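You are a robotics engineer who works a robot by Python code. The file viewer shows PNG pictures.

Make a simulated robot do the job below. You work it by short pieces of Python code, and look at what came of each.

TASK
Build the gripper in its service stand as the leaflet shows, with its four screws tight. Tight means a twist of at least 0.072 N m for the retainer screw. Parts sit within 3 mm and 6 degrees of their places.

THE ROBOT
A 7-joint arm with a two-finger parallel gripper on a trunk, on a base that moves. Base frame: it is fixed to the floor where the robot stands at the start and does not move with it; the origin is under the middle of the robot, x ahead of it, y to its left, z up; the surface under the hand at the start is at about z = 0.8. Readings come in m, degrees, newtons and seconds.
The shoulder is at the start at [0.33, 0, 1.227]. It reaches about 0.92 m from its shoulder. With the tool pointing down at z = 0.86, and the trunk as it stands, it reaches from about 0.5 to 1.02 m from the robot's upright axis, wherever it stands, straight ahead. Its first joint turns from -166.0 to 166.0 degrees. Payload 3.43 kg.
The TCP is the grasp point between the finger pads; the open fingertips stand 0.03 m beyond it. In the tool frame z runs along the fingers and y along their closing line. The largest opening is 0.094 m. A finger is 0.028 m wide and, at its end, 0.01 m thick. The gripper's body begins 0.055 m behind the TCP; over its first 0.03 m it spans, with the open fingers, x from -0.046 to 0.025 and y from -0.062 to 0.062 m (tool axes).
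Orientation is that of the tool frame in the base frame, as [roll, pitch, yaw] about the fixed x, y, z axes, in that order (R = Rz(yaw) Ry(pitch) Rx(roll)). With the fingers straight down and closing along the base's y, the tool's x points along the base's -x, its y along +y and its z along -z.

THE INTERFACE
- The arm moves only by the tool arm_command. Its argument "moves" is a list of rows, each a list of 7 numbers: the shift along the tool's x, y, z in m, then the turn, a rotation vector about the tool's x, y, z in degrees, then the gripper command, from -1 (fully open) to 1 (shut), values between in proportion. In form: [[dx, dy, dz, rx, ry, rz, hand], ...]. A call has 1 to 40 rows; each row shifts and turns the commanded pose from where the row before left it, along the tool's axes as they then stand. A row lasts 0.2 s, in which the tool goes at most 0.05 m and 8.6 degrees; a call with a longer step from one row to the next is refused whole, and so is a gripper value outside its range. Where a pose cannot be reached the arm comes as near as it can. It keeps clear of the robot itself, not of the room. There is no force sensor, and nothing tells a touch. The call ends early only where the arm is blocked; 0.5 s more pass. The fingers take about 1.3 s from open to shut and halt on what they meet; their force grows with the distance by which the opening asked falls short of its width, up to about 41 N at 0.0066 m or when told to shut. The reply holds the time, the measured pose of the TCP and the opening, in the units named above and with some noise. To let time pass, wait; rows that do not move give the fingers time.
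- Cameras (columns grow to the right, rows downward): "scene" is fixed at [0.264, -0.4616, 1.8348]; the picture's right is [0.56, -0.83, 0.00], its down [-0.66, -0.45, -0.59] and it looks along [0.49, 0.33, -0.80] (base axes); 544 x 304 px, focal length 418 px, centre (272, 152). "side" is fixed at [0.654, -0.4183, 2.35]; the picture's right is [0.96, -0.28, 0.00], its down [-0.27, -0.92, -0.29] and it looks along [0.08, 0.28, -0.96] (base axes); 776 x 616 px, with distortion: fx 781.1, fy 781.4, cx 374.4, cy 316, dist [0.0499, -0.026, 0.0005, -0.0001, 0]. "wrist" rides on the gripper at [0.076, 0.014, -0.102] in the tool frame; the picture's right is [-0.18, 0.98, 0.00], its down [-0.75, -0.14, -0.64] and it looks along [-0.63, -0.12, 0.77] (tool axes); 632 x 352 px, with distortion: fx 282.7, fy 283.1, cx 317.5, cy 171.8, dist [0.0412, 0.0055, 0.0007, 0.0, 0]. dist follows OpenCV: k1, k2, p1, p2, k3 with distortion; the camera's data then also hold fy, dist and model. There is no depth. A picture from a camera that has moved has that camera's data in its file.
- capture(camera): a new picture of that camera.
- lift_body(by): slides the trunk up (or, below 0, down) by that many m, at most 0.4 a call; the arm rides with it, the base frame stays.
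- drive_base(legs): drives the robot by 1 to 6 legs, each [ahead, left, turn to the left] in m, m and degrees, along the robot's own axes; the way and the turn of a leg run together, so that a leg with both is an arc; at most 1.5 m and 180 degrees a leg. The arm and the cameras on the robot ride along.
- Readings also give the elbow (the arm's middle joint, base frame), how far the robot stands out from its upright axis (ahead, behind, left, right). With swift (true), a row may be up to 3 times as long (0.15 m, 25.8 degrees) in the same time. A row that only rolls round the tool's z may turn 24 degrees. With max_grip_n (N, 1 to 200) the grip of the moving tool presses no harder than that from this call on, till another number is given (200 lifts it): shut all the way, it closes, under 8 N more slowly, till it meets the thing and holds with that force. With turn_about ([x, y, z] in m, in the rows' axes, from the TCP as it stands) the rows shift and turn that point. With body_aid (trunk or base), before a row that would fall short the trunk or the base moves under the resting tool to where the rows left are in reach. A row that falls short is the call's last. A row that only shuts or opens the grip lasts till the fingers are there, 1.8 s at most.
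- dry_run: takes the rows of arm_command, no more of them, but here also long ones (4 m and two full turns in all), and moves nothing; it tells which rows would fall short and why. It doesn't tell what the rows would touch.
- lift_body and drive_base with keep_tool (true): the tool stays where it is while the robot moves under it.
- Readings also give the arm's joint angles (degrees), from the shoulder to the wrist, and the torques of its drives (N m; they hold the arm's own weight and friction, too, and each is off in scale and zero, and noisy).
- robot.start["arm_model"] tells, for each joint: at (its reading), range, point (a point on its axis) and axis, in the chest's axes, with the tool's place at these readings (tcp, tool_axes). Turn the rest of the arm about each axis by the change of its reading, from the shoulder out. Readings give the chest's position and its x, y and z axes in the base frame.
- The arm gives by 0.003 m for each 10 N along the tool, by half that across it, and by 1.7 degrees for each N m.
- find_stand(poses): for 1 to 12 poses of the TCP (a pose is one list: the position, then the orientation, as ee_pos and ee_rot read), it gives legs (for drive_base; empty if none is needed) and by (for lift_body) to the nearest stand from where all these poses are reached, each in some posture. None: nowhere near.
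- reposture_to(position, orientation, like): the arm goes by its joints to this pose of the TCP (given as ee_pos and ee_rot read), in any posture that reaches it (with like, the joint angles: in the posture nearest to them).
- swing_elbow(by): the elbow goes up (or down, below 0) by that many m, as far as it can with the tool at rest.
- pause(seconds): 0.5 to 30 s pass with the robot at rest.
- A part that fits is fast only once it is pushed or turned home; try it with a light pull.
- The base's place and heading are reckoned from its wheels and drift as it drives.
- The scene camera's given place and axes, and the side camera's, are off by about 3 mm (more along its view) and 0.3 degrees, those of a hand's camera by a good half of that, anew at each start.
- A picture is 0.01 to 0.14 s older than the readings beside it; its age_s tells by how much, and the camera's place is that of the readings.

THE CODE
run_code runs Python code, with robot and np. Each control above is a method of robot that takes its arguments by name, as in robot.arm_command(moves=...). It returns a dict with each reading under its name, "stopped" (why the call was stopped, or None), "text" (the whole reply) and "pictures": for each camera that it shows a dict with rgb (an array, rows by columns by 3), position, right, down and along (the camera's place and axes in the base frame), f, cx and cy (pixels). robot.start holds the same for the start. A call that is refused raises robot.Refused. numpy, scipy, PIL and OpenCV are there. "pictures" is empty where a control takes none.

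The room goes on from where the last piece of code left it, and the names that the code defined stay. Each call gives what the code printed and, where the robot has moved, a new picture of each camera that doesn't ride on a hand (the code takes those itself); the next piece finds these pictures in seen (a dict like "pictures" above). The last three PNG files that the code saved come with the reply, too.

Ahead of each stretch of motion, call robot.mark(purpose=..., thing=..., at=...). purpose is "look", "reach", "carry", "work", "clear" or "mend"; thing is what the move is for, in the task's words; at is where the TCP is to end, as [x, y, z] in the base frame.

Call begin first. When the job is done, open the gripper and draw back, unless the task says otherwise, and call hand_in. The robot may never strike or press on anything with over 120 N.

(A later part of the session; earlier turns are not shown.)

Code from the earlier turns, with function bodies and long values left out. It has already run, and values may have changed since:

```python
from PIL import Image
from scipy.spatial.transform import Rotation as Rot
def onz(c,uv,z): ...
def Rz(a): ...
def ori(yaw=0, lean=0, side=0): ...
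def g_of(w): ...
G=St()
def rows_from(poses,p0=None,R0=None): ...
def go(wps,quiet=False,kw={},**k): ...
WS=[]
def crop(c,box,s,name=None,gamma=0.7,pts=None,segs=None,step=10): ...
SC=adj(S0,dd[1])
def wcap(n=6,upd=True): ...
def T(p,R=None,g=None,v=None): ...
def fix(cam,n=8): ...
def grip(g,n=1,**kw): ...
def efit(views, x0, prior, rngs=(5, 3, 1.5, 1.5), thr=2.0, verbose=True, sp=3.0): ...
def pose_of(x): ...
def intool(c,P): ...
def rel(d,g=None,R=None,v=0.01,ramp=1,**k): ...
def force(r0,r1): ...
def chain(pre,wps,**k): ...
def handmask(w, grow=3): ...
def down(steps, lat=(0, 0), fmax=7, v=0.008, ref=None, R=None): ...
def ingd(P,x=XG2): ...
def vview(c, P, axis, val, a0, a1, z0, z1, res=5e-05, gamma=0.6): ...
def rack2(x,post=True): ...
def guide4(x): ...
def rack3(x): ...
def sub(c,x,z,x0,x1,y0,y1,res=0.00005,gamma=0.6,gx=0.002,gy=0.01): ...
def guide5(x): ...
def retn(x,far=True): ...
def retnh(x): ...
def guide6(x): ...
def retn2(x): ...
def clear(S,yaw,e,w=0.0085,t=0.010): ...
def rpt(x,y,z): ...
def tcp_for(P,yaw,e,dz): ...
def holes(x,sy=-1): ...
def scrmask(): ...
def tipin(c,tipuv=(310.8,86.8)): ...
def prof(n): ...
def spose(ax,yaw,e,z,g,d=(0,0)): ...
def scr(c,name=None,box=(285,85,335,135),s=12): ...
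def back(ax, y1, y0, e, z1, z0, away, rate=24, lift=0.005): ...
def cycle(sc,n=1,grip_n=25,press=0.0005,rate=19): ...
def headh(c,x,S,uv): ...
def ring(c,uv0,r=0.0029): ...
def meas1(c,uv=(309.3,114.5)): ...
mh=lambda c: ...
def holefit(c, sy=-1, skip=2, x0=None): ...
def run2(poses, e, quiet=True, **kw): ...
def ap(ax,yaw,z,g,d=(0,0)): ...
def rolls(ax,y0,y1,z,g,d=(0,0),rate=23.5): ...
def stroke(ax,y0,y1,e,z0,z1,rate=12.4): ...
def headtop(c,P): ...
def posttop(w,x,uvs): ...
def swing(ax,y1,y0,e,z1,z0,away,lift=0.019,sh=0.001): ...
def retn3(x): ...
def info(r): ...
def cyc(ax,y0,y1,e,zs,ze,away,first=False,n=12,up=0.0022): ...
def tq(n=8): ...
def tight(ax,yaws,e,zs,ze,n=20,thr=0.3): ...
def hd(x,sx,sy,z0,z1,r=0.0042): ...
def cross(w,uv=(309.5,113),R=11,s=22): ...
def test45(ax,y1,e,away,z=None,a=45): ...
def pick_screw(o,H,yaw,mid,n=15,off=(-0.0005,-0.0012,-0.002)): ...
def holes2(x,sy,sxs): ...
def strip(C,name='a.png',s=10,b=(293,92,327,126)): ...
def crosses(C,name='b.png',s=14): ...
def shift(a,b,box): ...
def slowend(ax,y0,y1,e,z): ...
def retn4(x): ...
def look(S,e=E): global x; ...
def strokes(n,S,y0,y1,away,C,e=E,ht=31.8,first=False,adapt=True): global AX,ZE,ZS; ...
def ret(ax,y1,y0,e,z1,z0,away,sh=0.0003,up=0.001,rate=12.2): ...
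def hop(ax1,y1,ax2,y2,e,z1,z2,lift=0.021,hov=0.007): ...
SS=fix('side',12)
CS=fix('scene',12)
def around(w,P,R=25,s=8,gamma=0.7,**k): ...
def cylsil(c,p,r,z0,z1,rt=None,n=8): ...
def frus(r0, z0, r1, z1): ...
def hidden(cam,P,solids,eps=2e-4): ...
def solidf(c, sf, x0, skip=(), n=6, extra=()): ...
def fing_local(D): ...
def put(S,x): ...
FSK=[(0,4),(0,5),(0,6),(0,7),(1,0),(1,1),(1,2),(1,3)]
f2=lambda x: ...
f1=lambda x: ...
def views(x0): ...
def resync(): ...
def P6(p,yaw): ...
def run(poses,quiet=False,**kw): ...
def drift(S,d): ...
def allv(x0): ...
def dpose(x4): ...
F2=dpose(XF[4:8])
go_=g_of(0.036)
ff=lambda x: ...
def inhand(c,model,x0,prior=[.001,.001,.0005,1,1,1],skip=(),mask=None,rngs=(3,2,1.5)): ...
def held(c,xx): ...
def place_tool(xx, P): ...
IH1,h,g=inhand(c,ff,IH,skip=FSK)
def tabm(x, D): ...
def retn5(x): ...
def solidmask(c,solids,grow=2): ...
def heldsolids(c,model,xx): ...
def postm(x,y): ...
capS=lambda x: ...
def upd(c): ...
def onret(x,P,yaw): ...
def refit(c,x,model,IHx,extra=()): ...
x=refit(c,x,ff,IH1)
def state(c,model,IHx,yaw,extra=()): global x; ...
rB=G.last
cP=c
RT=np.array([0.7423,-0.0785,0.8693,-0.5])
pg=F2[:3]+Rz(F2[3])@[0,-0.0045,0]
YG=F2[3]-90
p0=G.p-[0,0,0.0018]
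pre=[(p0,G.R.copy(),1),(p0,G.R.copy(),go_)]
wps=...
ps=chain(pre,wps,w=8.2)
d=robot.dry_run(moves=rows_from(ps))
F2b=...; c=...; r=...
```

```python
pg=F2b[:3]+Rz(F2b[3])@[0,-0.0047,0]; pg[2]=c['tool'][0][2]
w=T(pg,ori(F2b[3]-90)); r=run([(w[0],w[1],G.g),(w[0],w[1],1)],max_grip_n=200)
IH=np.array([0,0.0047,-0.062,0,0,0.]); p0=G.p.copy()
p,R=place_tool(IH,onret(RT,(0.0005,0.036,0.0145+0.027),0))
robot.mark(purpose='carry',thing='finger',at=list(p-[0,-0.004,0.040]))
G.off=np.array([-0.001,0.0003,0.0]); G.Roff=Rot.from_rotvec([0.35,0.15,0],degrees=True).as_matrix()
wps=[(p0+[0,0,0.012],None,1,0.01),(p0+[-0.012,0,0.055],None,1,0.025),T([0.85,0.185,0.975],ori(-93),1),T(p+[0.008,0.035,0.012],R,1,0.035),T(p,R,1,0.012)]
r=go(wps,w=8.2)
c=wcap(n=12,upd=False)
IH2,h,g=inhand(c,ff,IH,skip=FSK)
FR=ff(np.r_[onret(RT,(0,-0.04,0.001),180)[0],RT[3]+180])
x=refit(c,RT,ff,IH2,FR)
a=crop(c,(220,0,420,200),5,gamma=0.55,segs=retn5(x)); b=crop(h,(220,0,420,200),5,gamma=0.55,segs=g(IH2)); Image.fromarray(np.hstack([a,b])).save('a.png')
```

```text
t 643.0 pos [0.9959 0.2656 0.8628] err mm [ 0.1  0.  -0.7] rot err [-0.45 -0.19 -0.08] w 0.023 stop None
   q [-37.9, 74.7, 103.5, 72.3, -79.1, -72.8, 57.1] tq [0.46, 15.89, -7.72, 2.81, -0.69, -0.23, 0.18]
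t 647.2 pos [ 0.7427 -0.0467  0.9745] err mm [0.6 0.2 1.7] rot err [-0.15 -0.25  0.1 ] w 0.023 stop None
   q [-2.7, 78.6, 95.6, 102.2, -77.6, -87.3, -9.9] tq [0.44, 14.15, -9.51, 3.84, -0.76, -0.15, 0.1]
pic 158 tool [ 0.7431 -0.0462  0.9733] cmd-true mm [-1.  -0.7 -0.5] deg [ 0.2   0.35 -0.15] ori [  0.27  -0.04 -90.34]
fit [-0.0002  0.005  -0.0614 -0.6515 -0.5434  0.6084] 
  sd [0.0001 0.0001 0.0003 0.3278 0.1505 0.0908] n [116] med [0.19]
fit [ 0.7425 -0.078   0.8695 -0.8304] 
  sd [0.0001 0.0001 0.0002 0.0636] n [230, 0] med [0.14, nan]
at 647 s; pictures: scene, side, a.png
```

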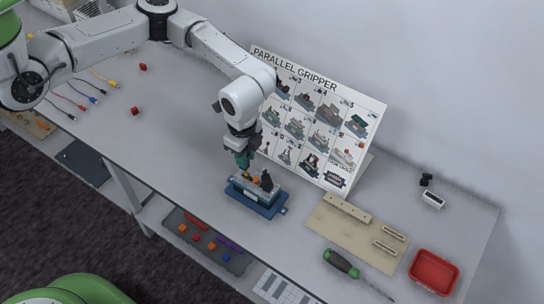

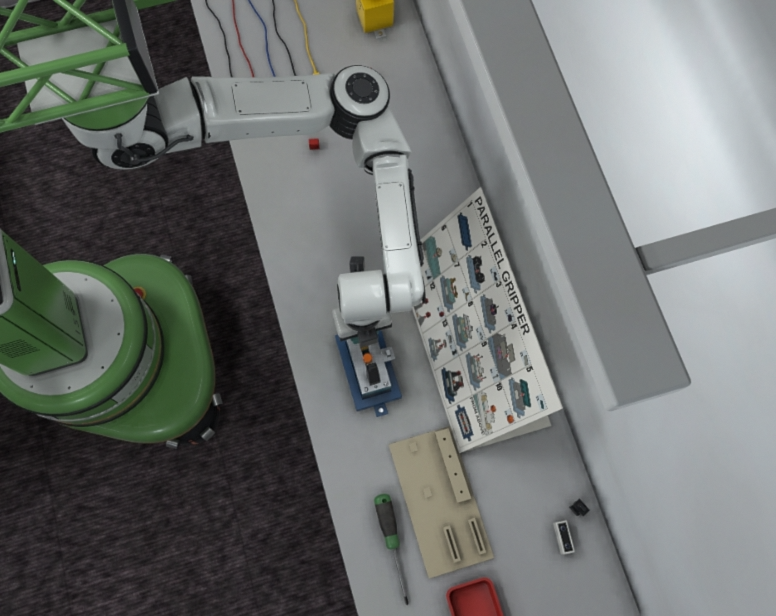

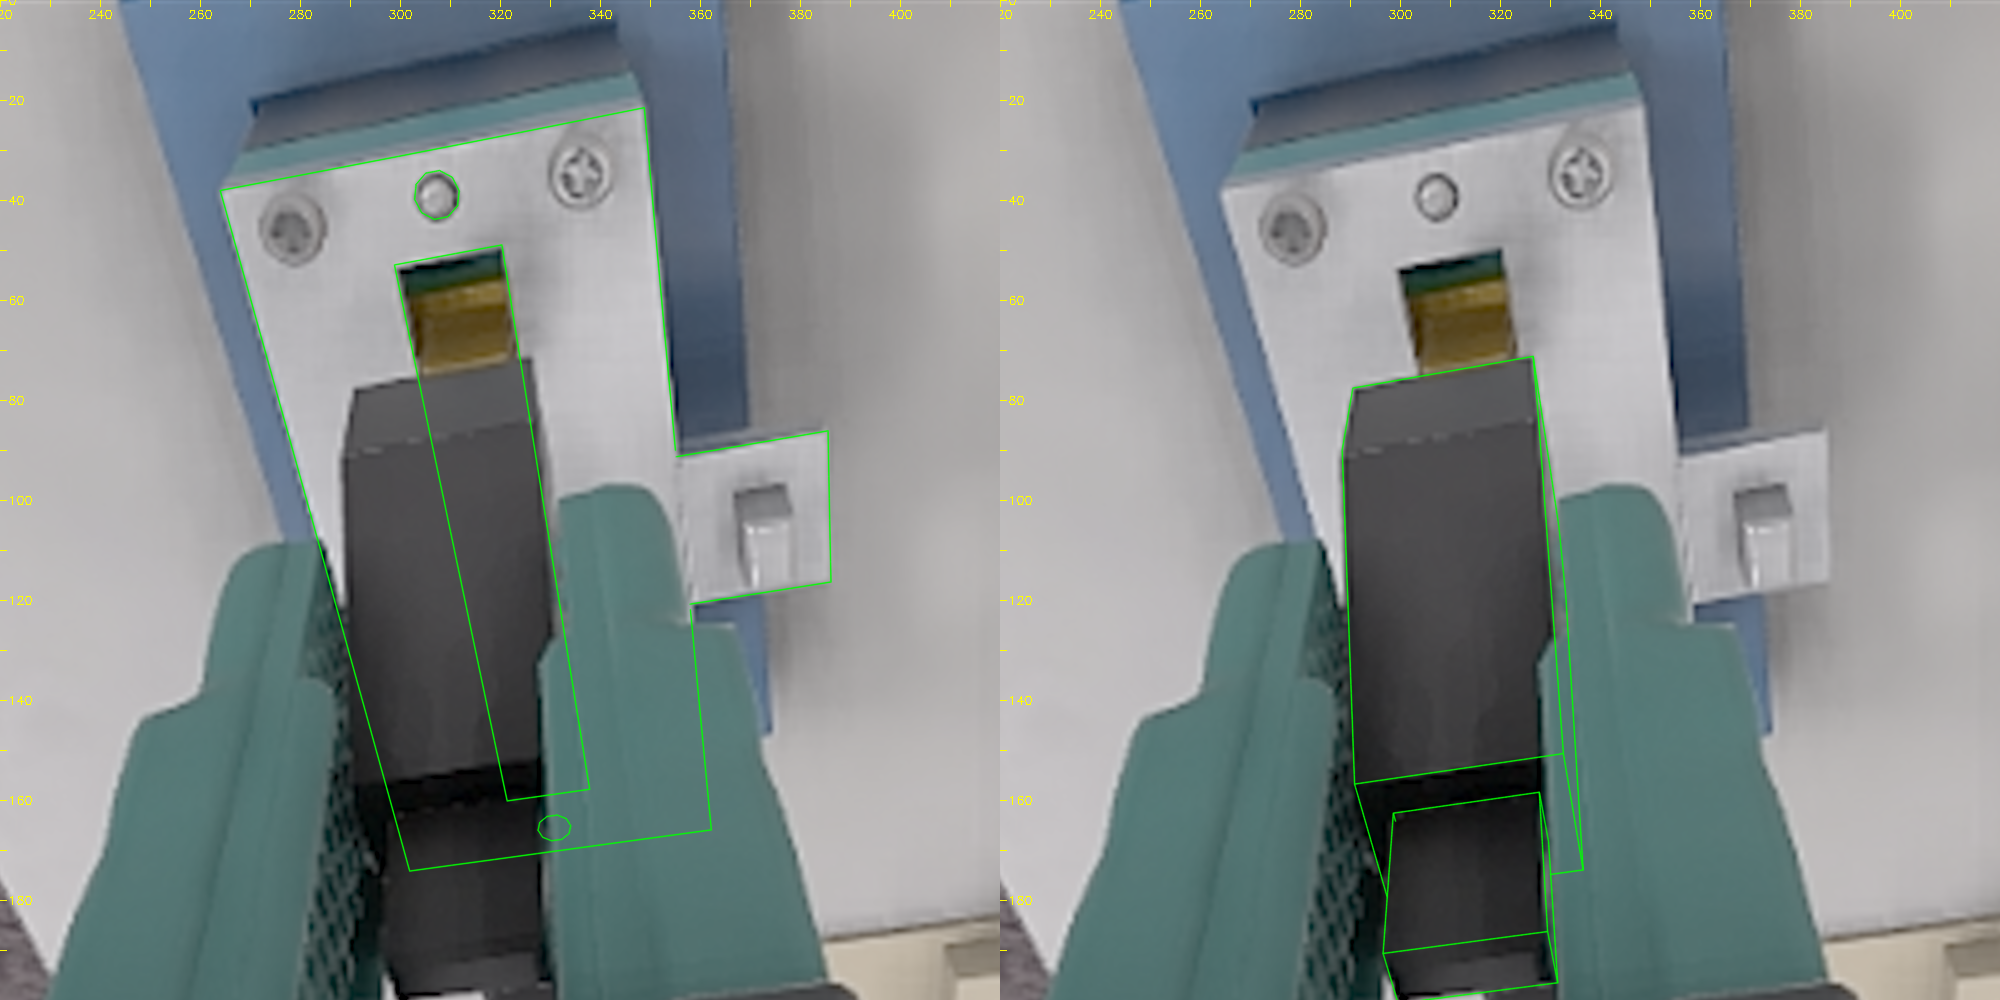

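```python
IH2,h,g=inhand(c,ff,IH,prior=[.001,.001,.0003,0.4,0.25,0.25],skip=FSK)
mk=handmask(c['width'],1)*solidmask(c,heldsolids(c,ff,IH2),1)
print(posttop(c,x-[0,0,0.0015,0],[(304,73.6),(322,70.4)]))
y0=np.array([0.0005,0.0365,0.0130]); gp=solidf(c,lambda y:postm(x,y),y0,[(0,i) for i in range(4)])
yp=efit([(c,gp,mk)],y0,[.001,.001,.0002],rngs=(2,1.5),sp=1.2)
hb=held(c,IH2); print('held base in ret',ingd(hb[0],x)*1000,Rot.from_matrix(Rz(x[3]).T@hb[1]).as_rotvec(degrees=True))
Image.fromarray(np.hstack([crop(c,(285,40,340,90),14,gamma=0.7),crop(c,(285,40,340,90),14,gamma=0.7,segs=np.concatenate([gp(yp),retn5(x)]))])).save('a.png')
```

```text
fit [-0.0002  0.0049 -0.0618 -0.2072 -0.3026  0.4527] 
  sd [0.0001 0.0001 0.0002 0.2604 0.1163 0.0772] n [113] med [0.19]
[[-5.6 38. ]
 [ 7.  38. ]]
fit [-0.0001  0.0369  0.013 ] 
  sd [0.0001 0.0006 0.0002] n [12] med [0.21]
held base in ret [ 0.1282 36.8609 42.0444] [-0.1533  0.2549  0.2796]
at 647 s; pictures: a.png
```

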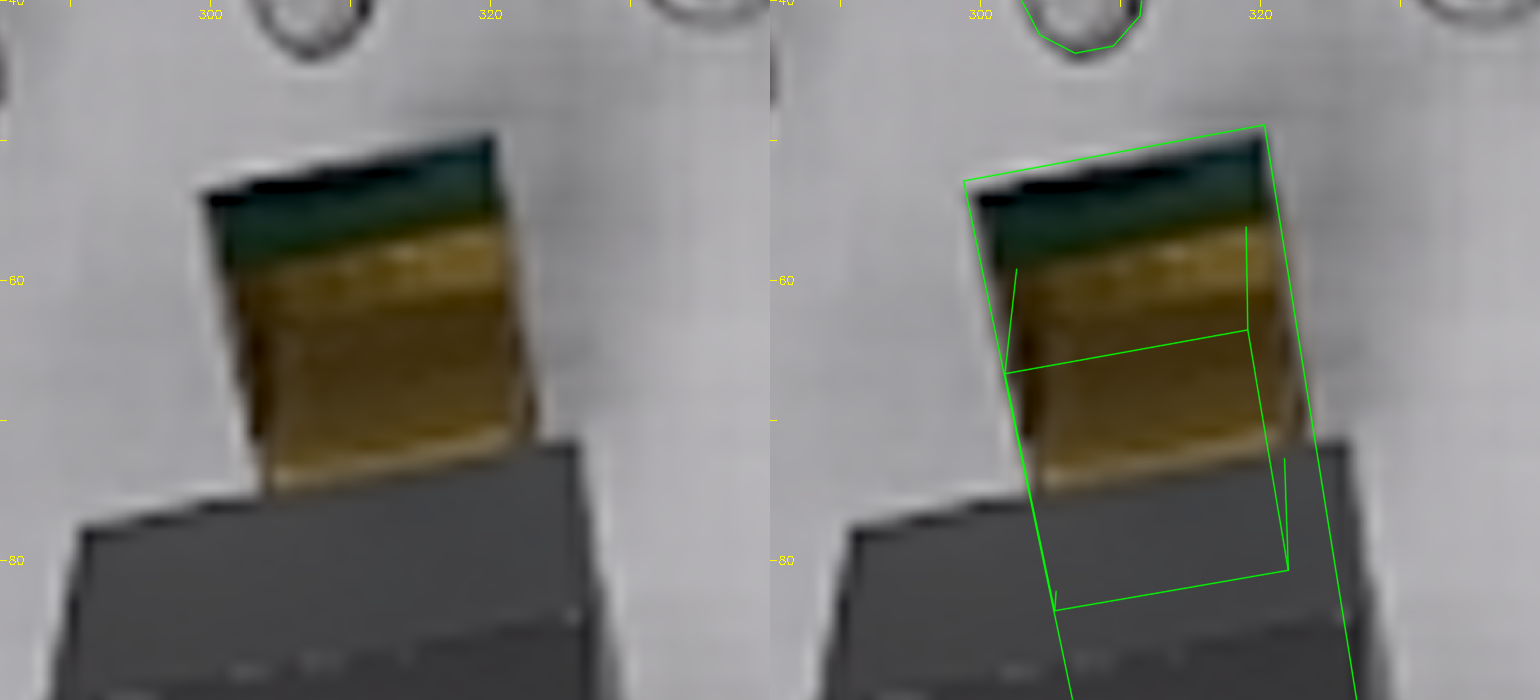

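```python
y0=np.array([0.0007,0.0320,0.0130]); gp=solidf(c,lambda y:postm(x,y),y0,[(0,i) for i in range(4)])
yp=efit([(c,gp,mk)],y0,[.0006,.0006,.0002],rngs=(1.5,1.2),sp=1.2)
upd(c)
p,R=place_tool(IH2,onret(x,(yp[0],yp[1],0.0165),0)); print((p-c['tool'][0])*1000)
rA=G.last
r=go([T(p+[0,0,0.012],R,1,0.008),T(p,R,1,0.008)],ramp=1,quiet=True); print(force(rA,r))
F=down([0.005,0.005],fmax=5,v=0.005)
c=wcap(n=10,upd=False); state(c,ff,IH2,0,FR)
crop(c,(240,0,400,200),5,'a.png',gamma=0.6,segs=retn5(x))
```

```text
fit [0.0016 0.0321 0.013 ] 
  sd [0.0002 0.0001 0.0002] n [22] med [0.14]
[  1.1385  -4.95   -25.5589]
[0.1 0.7 0.5]
down 5.0 mm  F [ 0.1 -0.5  1. ] lag mm [ 1.8  1.6 -0.2] w 0.023 None
down 10.0 mm  F [ 0.4 -0.5 -0.1] lag mm [1.3 1.8 0.3] w 0.023 None
pic 159 tool [ 0.7432 -0.0511  0.938 ] cmd-true mm [ 0.  -0.8 -0.8] deg [ 0.34  0.08 -0.39] ori [  0.27  -0.02 -90.39]
fit [ 0.742  -0.0784  0.8693 -0.9436] 
  sd [0.     0.     0.0001 0.0555] n [236, 0] med [0.16, nan]
held base in ret [ 0.6792 32.4114  6.9334] [-0.1408  0.2682  0.3463]
at 650 s; pictures: scene, side, a.png
```

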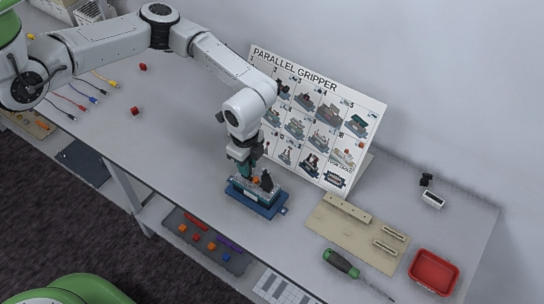

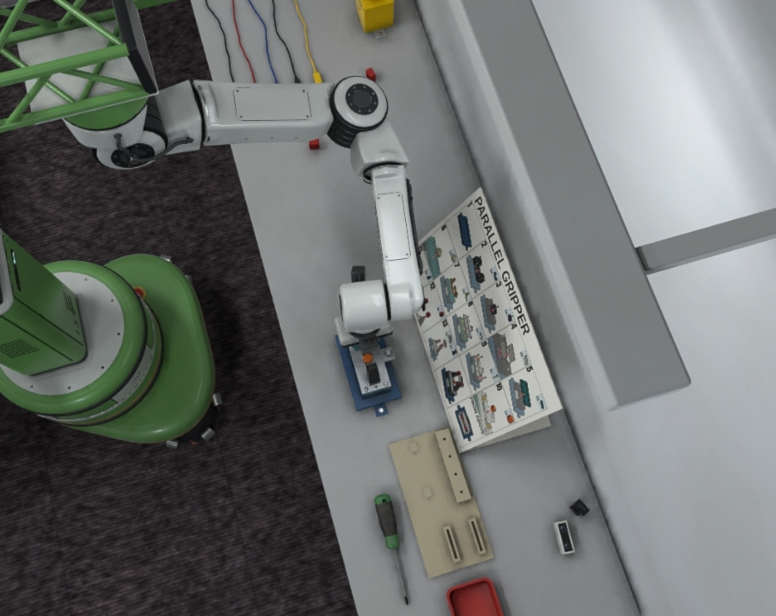

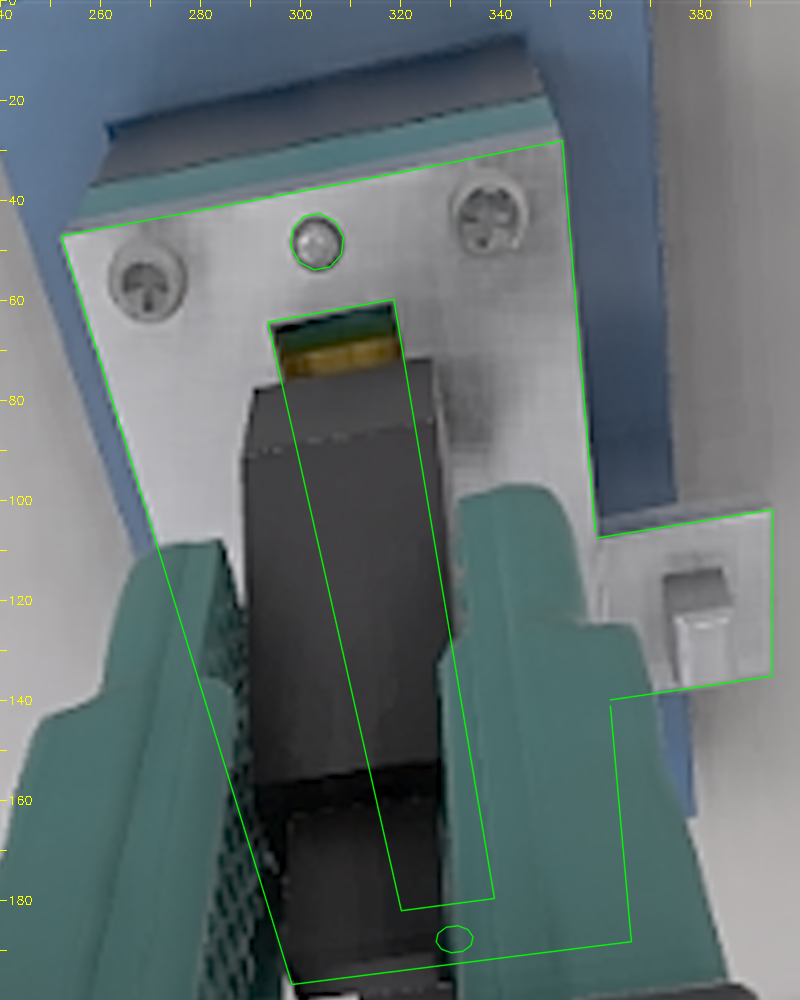

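```python
S0=fix('side',10); C0=fix('scene',10)
robot.mark(purpose='work',thing='finger',at=list(c['tool'][0]+[0,0.0078,-0.006]))
rB=G.last
for d in([-0.0002,0.004,-0.0015],[-0.0002,0.0038,-0.0015]):
    r=go([(G.p+d,None,1,0.002)],ramp=1,quiet=True); F=force(rB,r); print(F)
    if abs(F[1])>4: break
c=wcap(n=10,upd=False); state(c,ff,IH2,0,FR)
S1=fix('side',10); C1_=fix('scene',10)
print(shift(S0,S1,(365,364,381,386)),shift(C0,C1_,(261,170,276,194)))
crop(c,(240,0,400,200),5,'a.png',gamma=0.6,segs=retn5(x))
Image.fromarray(np.hstack([crop(w,(345,345,400,400),8) for w in(S0,S1)]+[crop(w,(235,155,290,210),8) for w in(C0,C1_)])).save('b.png')
```

```text
[ 0.  -0.9  2.2]
[ 0.6 -0.7  1.7]
pic 160 tool [ 0.7428 -0.0437  0.9329] cmd-true mm [ 0.  -0.4  1.3] deg [ 0.37  0.08 -0.36] ori [  0.24  -0.04 -90.42]
fit [ 0.7422 -0.0781  0.8689 -0.9051] 
  sd [0.     0.0001 0.0001 0.0563] n [195, 0] med [0.14, nan]
held base in ret [ 0.0136 39.4693  2.2702] [-0.1729  0.2718  0.2813]
(array([-0.03,  0.  ], dtype=float32), 0.998) (array([ 0.  , -0.01], dtype=float32), 0.999)
at 652 s; pictures: scene, side, a.png, b.png
```

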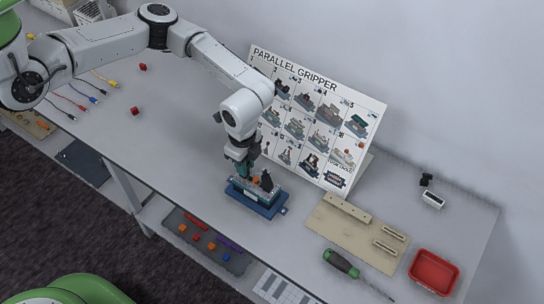

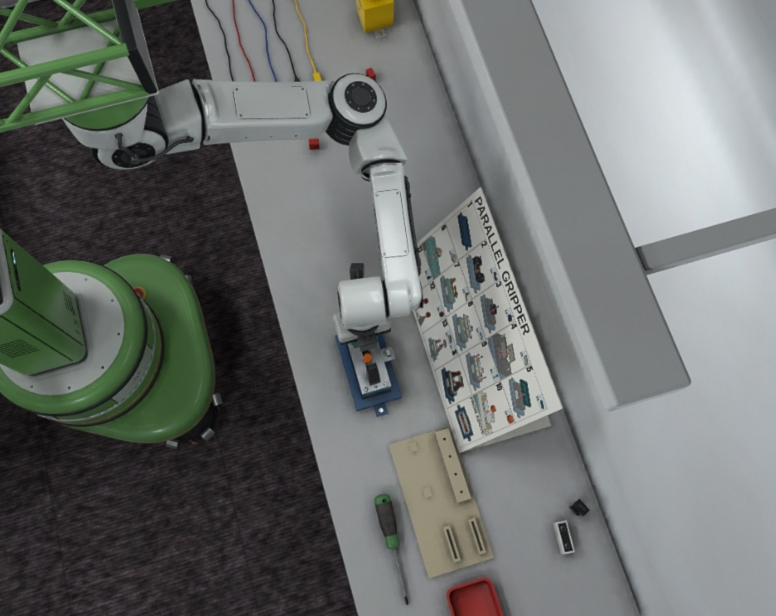

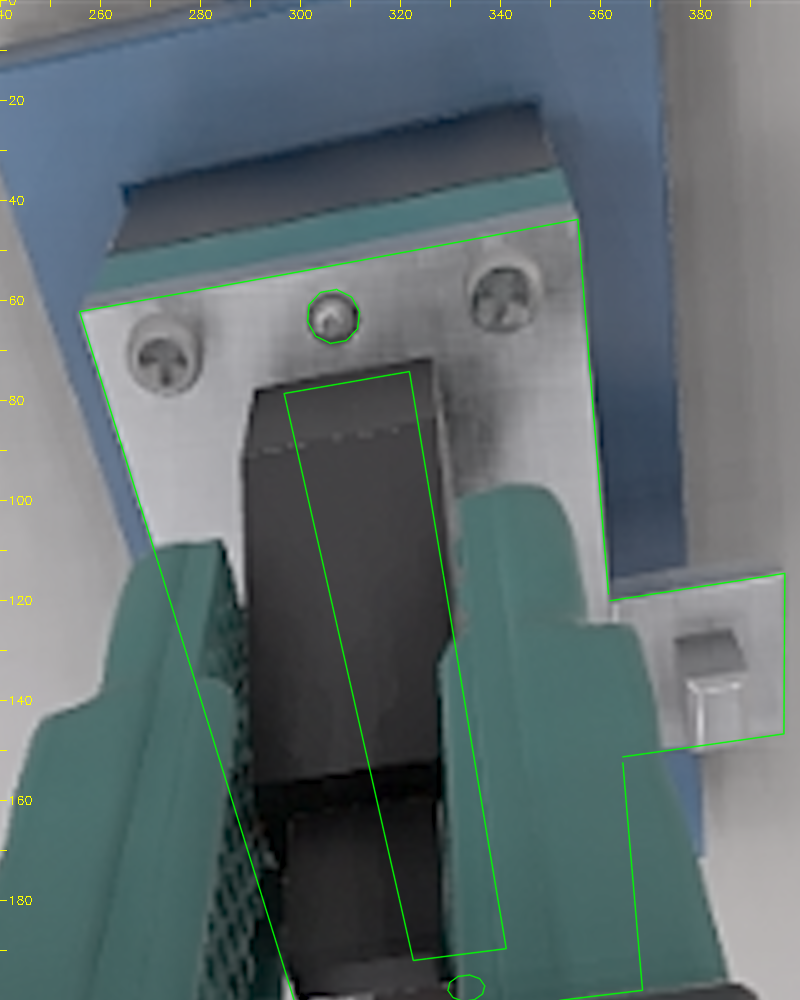

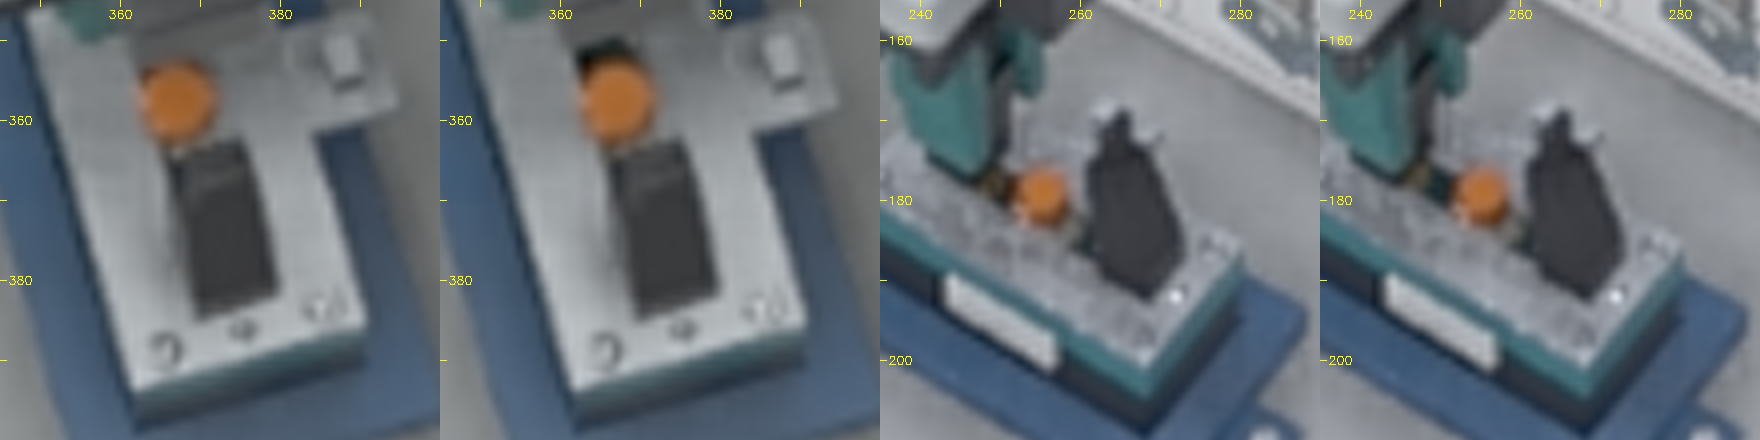

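```python
rB=G.last
F=down([0.005,0.003,0.002],lat=(0,0.0005),fmax=13,v=0.004)
c=wcap(n=10,upd=False); state(c,ff,IH2,0,FR); cP=c
lag=(c['tool'][0][2]-G.p[2])+0.0003; print('lag',lag)
r=rel([0,0,lag+0.0022],v=0.005,quiet=True); print(force(rB,r),np.round((np.array(r['ee_pos'])-G.p)*1000,1))
c=wcap(n=10,upd=False); state(c,ff,IH2,0,FR)
```

```text
down 5.0 mm  F [-0.6  1.2  9.4] lag mm [1.2 1.2 4.7] w 0.023 None
down 8.0 mm  F [-1.7  3.1 13.8] lag mm [1.4 1.1 7.6] w 0.023 None
pic 161 tool [ 0.7438 -0.0426  0.9323] cmd-true mm [-0.9 -1.  -6. ] deg [ 0.56 -0.08 -0.41] ori [ -0.03  -0.07 -90.37]
fit [ 0.7427 -0.078   0.869  -0.7811] 
  sd [0.0001 0.0001 0.0002 0.0658] n [191, 0] med [0.16, nan]
held base in ret [ 0.3915 40.3114  1.4465] [-0.3627  0.4244  0.2068]
lag 0.006331189402862291
[-1.1 -0.1 -3.7] [ 0.5  0.3 -2. ]
pic 162 tool [ 0.7436 -0.0425  0.9331] cmd-true mm [-0.7 -1.   1.7] deg [ 0.45  0.06 -0.37] ori [  0.16  -0.09 -90.41]
fit [ 0.7426 -0.0777  0.8694 -0.769 ] 
  sd [0.0001 0.0001 0.0002 0.0618] n [191, 0] med [0.14, nan]
held base in ret [ 0.445  40.1067  1.8384] [-0.2558  0.2901  0.1549]
at 655 s; pictures: scene, side
```

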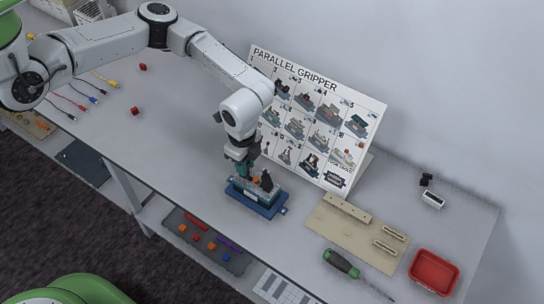

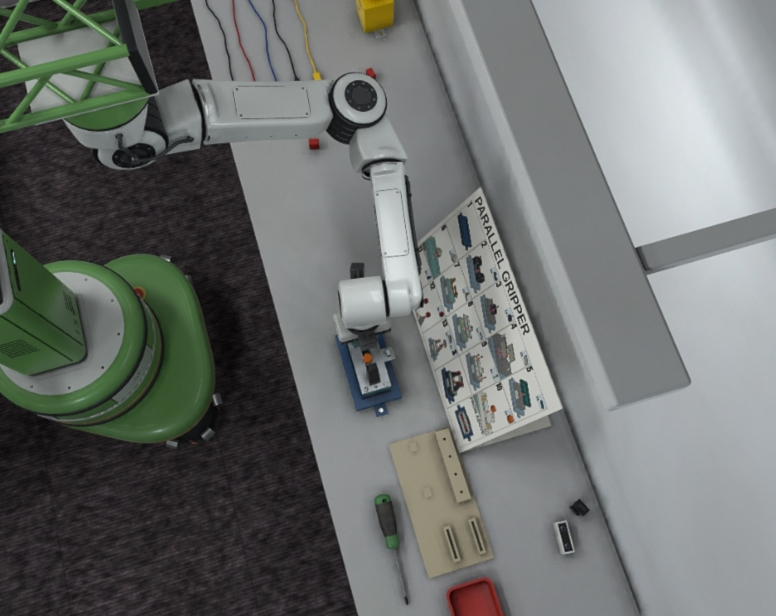

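```python
def boxm(x,D): return put([frus((-D[0],D[0],-D[1],D[1]),0,(-D[0],D[0],-D[1],D[1]),D[2])],x)
print(onz(SC,[(308.3,138.8),(317.7,138.2),(318,144.3),(308.8,145)],0.824)); print(onz(SC,[(365.5,70),(371,67.5),(375,74.5),(369,77)],0.824))
x0=np.r_[0.768,0.43,0.8,-14,0.92,0.545,0.8,-80,0.011,0.0075,0.024]
x0[:2]=onz(SC,[(313.2,141.6)],0.824)[0][:2]; x0[4:6]=onz(SC,[(370.2,72.3)],0.824)[0][:2]
b1=lambda x:boxm(x[:4],x[8:]); b2=lambda x:boxm(x[4:8],x[8:])
def pviews(x0): return [(w,solidf(w,b,x0,n=2),None) for w in(SS,CS) for b in(b1,b2)]+[(WS[97],solidf(WS[97],b1,x0,n=2),None)]
XP=efit(pviews(x0),x0,[.003,.003,.0003,6]*2+[.001,.001,.003],rngs=(3,2,1.5,1.2),sp=1)
Image.fromarray(np.hstack([around(w,P,R,200//R,segs=f(XP)) for (w,f,m),P,R in zip(pviews(XP),[XP[:3]+[0,0,.012],XP[4:7]+[0,0,.012]]*3,(12,12,12,12,25))][:4])).save('a.png')
around(WS[97],XP[:3]+[0,0,.012],30,12,name='b.png',segs=pviews(XP)[4][1](XP))
```

```text
[[0.7621 0.4451 0.824 ]
 [0.7821 0.4408 0.824 ]
 [0.7788 0.4263 0.824 ]
 [0.7592 0.4303 0.824 ]]
[[0.9298 0.5744 0.824 ]
 [0.9434 0.577  0.824 ]
 [0.947  0.5573 0.824 ]
 [0.9323 0.555  0.824 ]]
fit [  0.7726   0.4365   0.8003 -14.1625   0.9389   0.5669   0.8    -80.4511   0.0106   0.0069   0.0242] 
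  sd [0.0001 0.0003 0.0001 0.7209 0.0002 0.0003 0.0003 1.4331 0.0001 0.0001 0.0001] n [48, 50, 16, 13, 125] med [0.36, 0.11, 0.44, 0.78, 0.07]
at 655 s; pictures: a.png, b.png
```

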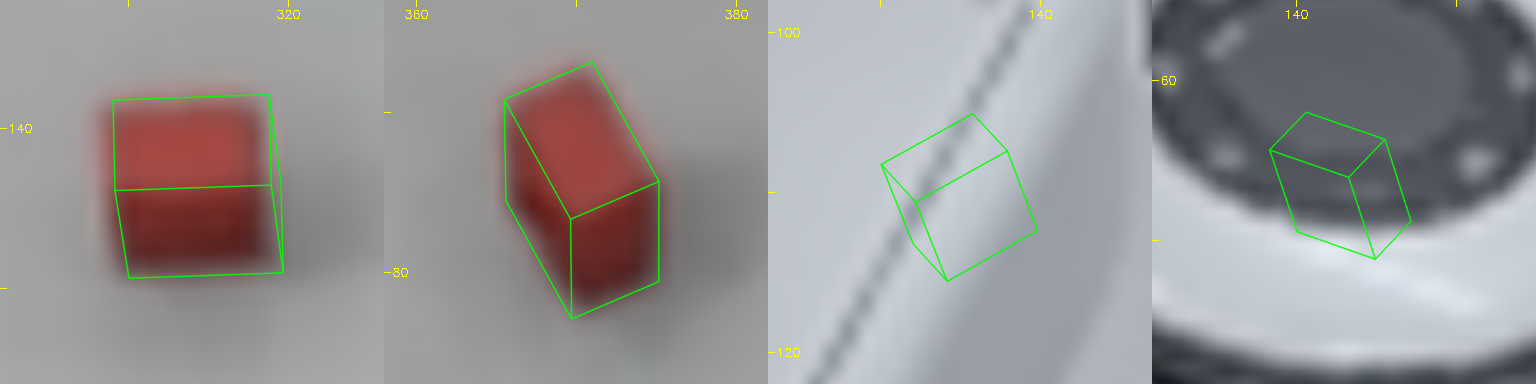

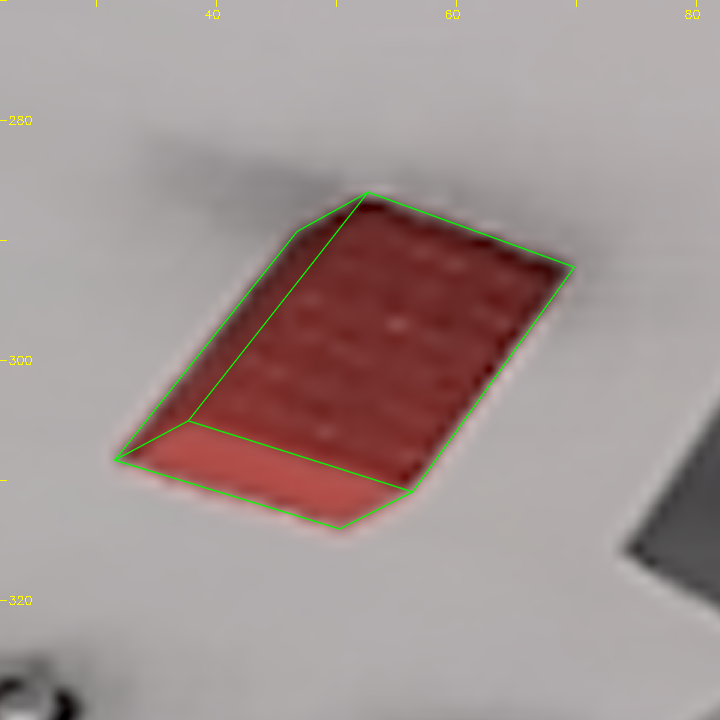

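```python
PD=XP[8:].copy(); P1=dpose(XP[:4]); P2=dpose(XP[4:8]); P1[0]-=0.0007; print(P1,P2)
RT=np.array([0.7425,-0.078,0.8693,-0.8])
pg=P1[:3]+[0,0,0.036]; YG=P1[3]-90
robot.mark(purpose='reach',thing='pad',at=list(pg))
p0=G.p-[0,0,0.0018]; G.off=np.array([0.0,0,0.001])
pre=[(p0,G.R.copy(),1),(p0,G.R.copy(),go_)]
wps=[(p0+[0,0,0.03],None,go_,0.02),(p0+[0,0,0.056],None,go_,0.025),(p0+[0.002,0.03,0.066],None,go_,0.03),T([0.76,0.2,0.965],ori(-97),go_),T(pg+[0,-0.035,0.07],ori(YG),go_),T(pg+[0,0,0.032],ori(YG),go_,0.018)]
ps=chain(pre,wps,w=8.2); print(len(ps)); d=robot.dry_run(moves=rows_from(ps)); print(d['text'])
pm=lambda x:boxm(x,PD)
if 'every row' in d['text']:
    r=run(ps)
    c=wcap(n=12)
    g=solidf(c,pm,P1,n=3); hm=handmask(c['width'],2)
    P1b=efit([(c,g,hm)],P1,[.002,.002,.0005,2],rngs=(5,3,2,1.5),sp=1.5)
    I=intool(c,pose_of(P1b)); print('in tool',I[0]*1000,Rot.from_matrix(I[1]).as_euler('xyz',degrees=True))
    Image.fromarray(np.hstack([around(c,P1[:3]+[0,0,0.012],45,9,gamma=0.6),around(c,P1[:3]+[0,0,0.012],45,9,gamma=0.6,segs=g(P1b))])).save('a.png')
    Image.fromarray(np.clip(c['rgb'],0,255).astype(np.uint8)).resize((1264,704),Image.BICUBIC).save('b.png')
```

```text
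[  0.7719   0.4351   0.8003 -14.377 ] [  0.9394   0.5649   0.8    -80.6655]
22
every row is in reach
t 659.7 pos [0.7706 0.4347 0.8662] err mm [-1.3 -0.4 -3.1] rot err [-0.61  0.07  0.13] w 0.0361 stop None
   q [-81.5, 80.5, 117.7, 113.1, -69.7, -69.2, 66.8] tq [0.9, 12.69, -7.26, 3.41, -0.85, -0.12, 0.17]
pic 163 tool [0.7707 0.4352 0.8664] cmd-true mm [ 1.2 -0.1  2.9] deg [ 0.61  0.04 -0.05] ori [  -0.57   -0.16 -104.48]
fit [  0.7711   0.4346   0.8007 -12.9377] 
  sd [0.0001 0.0002 0.0003 0.3309] n [124] med [0.25]
in tool [ 0.0722  0.7539 65.7022] [-179.5332    0.2058   88.4551]
at 660 s; pictures: scene, side, a.png, b.png
```

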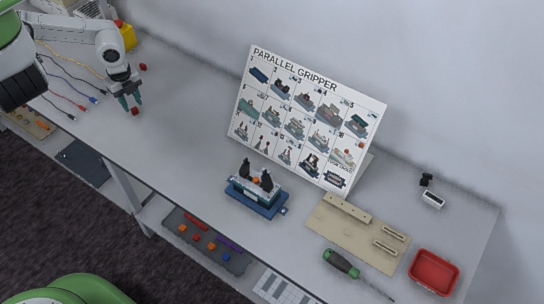

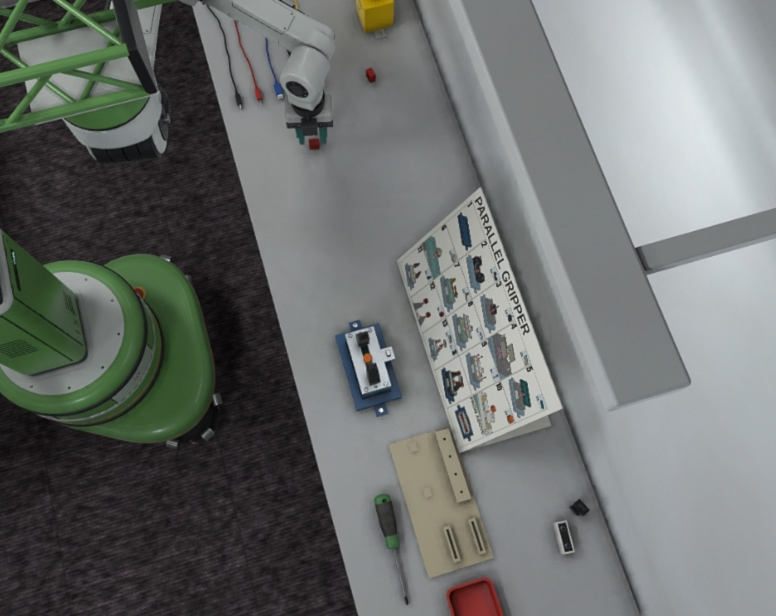

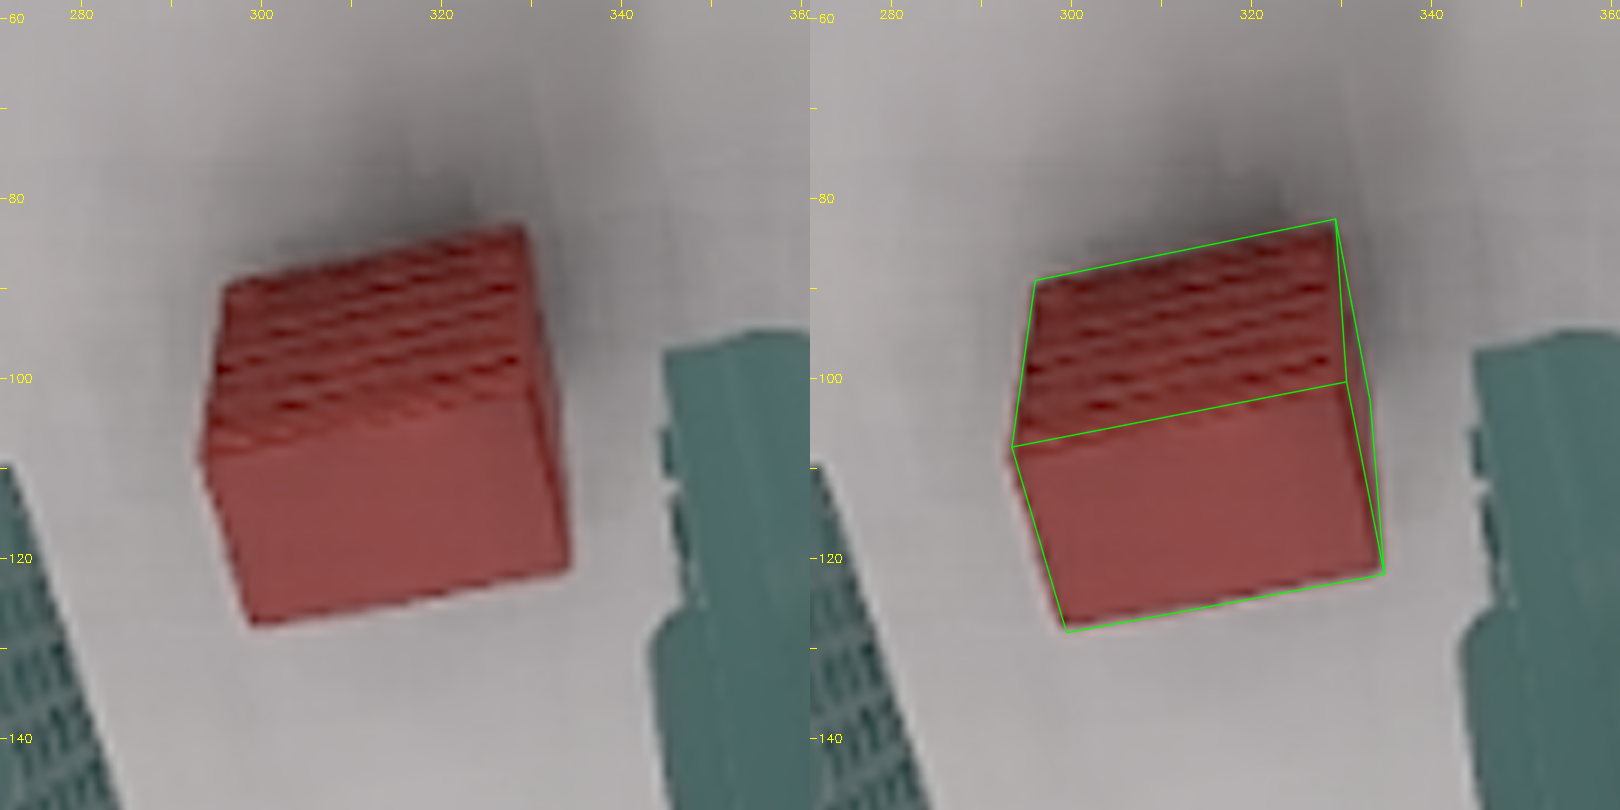

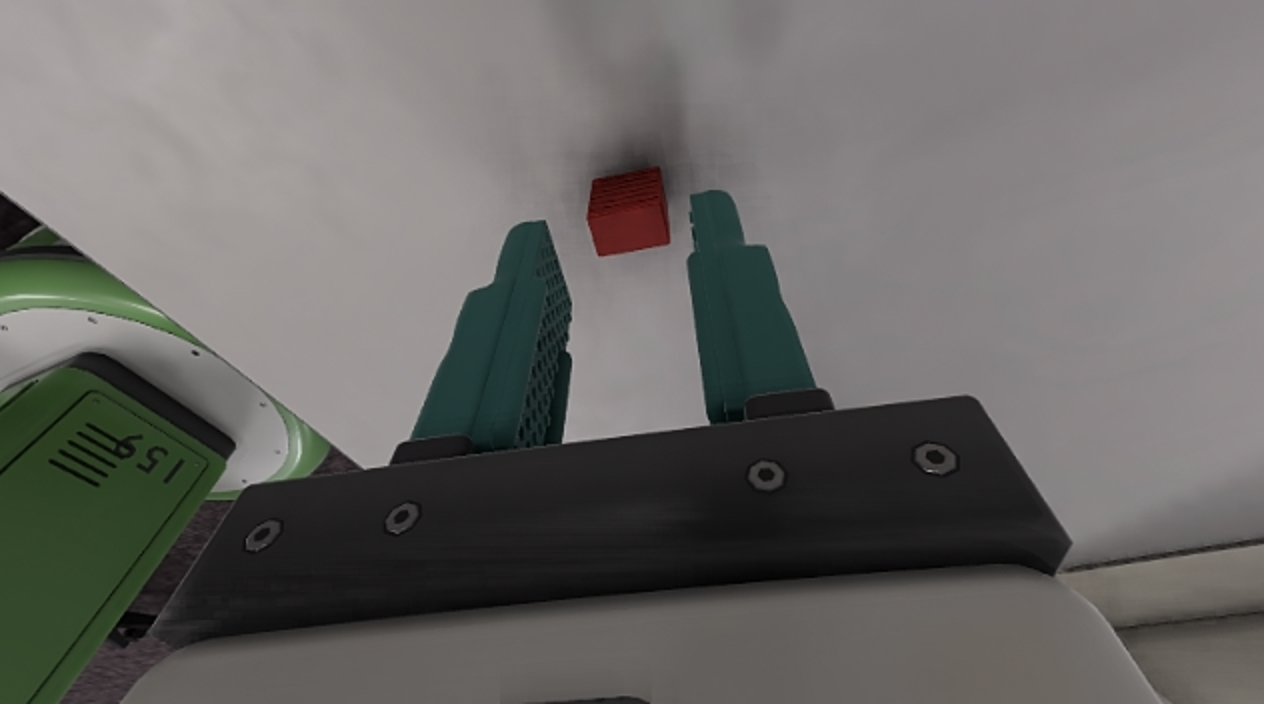

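```python
pg=np.r_[P1b[:2],0.8365]
r=go([T(pg+[0,0,0.012],ori(P1b[3]-90),g_of(0.032),0.015),T(pg,ori(P1b[3]-90),g_of(0.032),0.012)],ramp=1.5,quiet=True)
r=grip(1,max_grip_n=200); cg=wcap(n=8,upd=False)
IH=np.array([0,0,0.8003-cg['tool'][0][2],0,0,0.]); p0=G.p.copy()
ZT=0.001+0.0808
p,R=place_tool(IH,onret(RT,(0,-0.031,ZT+0.021),0))
robot.mark(purpose='carry',thing='pad',at=list(p-[0,0,0.040]))
G.off=np.array([-0.0008,-0.0003,0.0]); G.Roff=Rot.from_rotvec([0.35,0.2,-0.1],degrees=True).as_matrix()
wps=[(p0+[0,0,0.012],None,1,0.01),(p0+[0,-0.02,0.06],None,1,0.03),T([0.757,0.15,0.99],ori(-96),1),T(p+[0.002,0.08,0.014],R,1),T(p+[0,0.015,0.008],R,1,0.025),T(p,R,1,0.01)]
r=go(wps,w=8.2)
c=wcap(n=12,upd=False)
IH3,h,g=inhand(c,pm,IH,prior=[.001,.001,.0003,0.7,0.4,0.4])
def fpose(x,s,y=0.040,dx=0): return np.r_[onret(x,(dx,s*y,0.001),0)[0],x[3]+(0 if s>0 else 180)]
FL0,FR0=fpose(RT,1),fpose(RT,-1)
x=refit(c,RT,pm,IH3,ff(FL0)+ff(FR0))
a=crop(c,(220,0,420,200),5,gamma=0.55,segs=np.concatenate([retn5(x),solidf(c,ff,fpose(x,-1),FSK)(fpose(x,-1))])); b=crop(h,(220,0,420,200),5,gamma=0.55,segs=g(IH3)); Image.fromarray(np.hstack([a,b])).save('a.png')
```

```text
t 661.6 pos [0.7709 0.4336 0.8354] err mm [-1.4 -0.9 -4. ] rot err [-0.39 -0.4  -0.02] w 0.021 stop None
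   q [-81.1, 77.5, 119.9, 110.5, -65.7, -67.6, 65.2] tq [1.31, 12.01, -7.07, 4.21, -0.76, -0.21, 0.13]
pic 164 tool [0.7723 0.4347 0.8364] cmd-true mm [ 0.  -0.2  3.1] deg [0.39 0.51 0.01] ori [   0.58   -0.13 -102.99]
t 666.2 pos [ 0.7414 -0.1097  1.0087] err mm [ 0.1 -0.4  0.5] rot err [-0.25 -0.    0.1 ] w 0.0209 stop None
   q [6.6, 76.5, 85.9, 93.0, -76.9, -94.7, -7.9] tq [1.39, 14.67, -9.12, 3.79, -0.82, -0.16, 0.17]
pic 165 tool [ 0.7418 -0.1087  1.0091] cmd-true mm [-0.5 -0.6 -1. ] deg [ 0.27  0.05 -0.09] ori [ -0.06   0.18 -90.81]
fit [ 0.     -0.0011 -0.0363  0.1345 -0.0004  0.0129] 
  sd [0.001  0.0002 0.0003 0.4598 0.2233 0.388 ] n [40] med [0.22]
fit [ 0.742  -0.0782  0.8696 -0.5322] 
  sd [0.     0.0001 0.0002 0.0769] n [160, 44] med [0.14, 0.19]
at 666 s; pictures: scene, side, a.png
```

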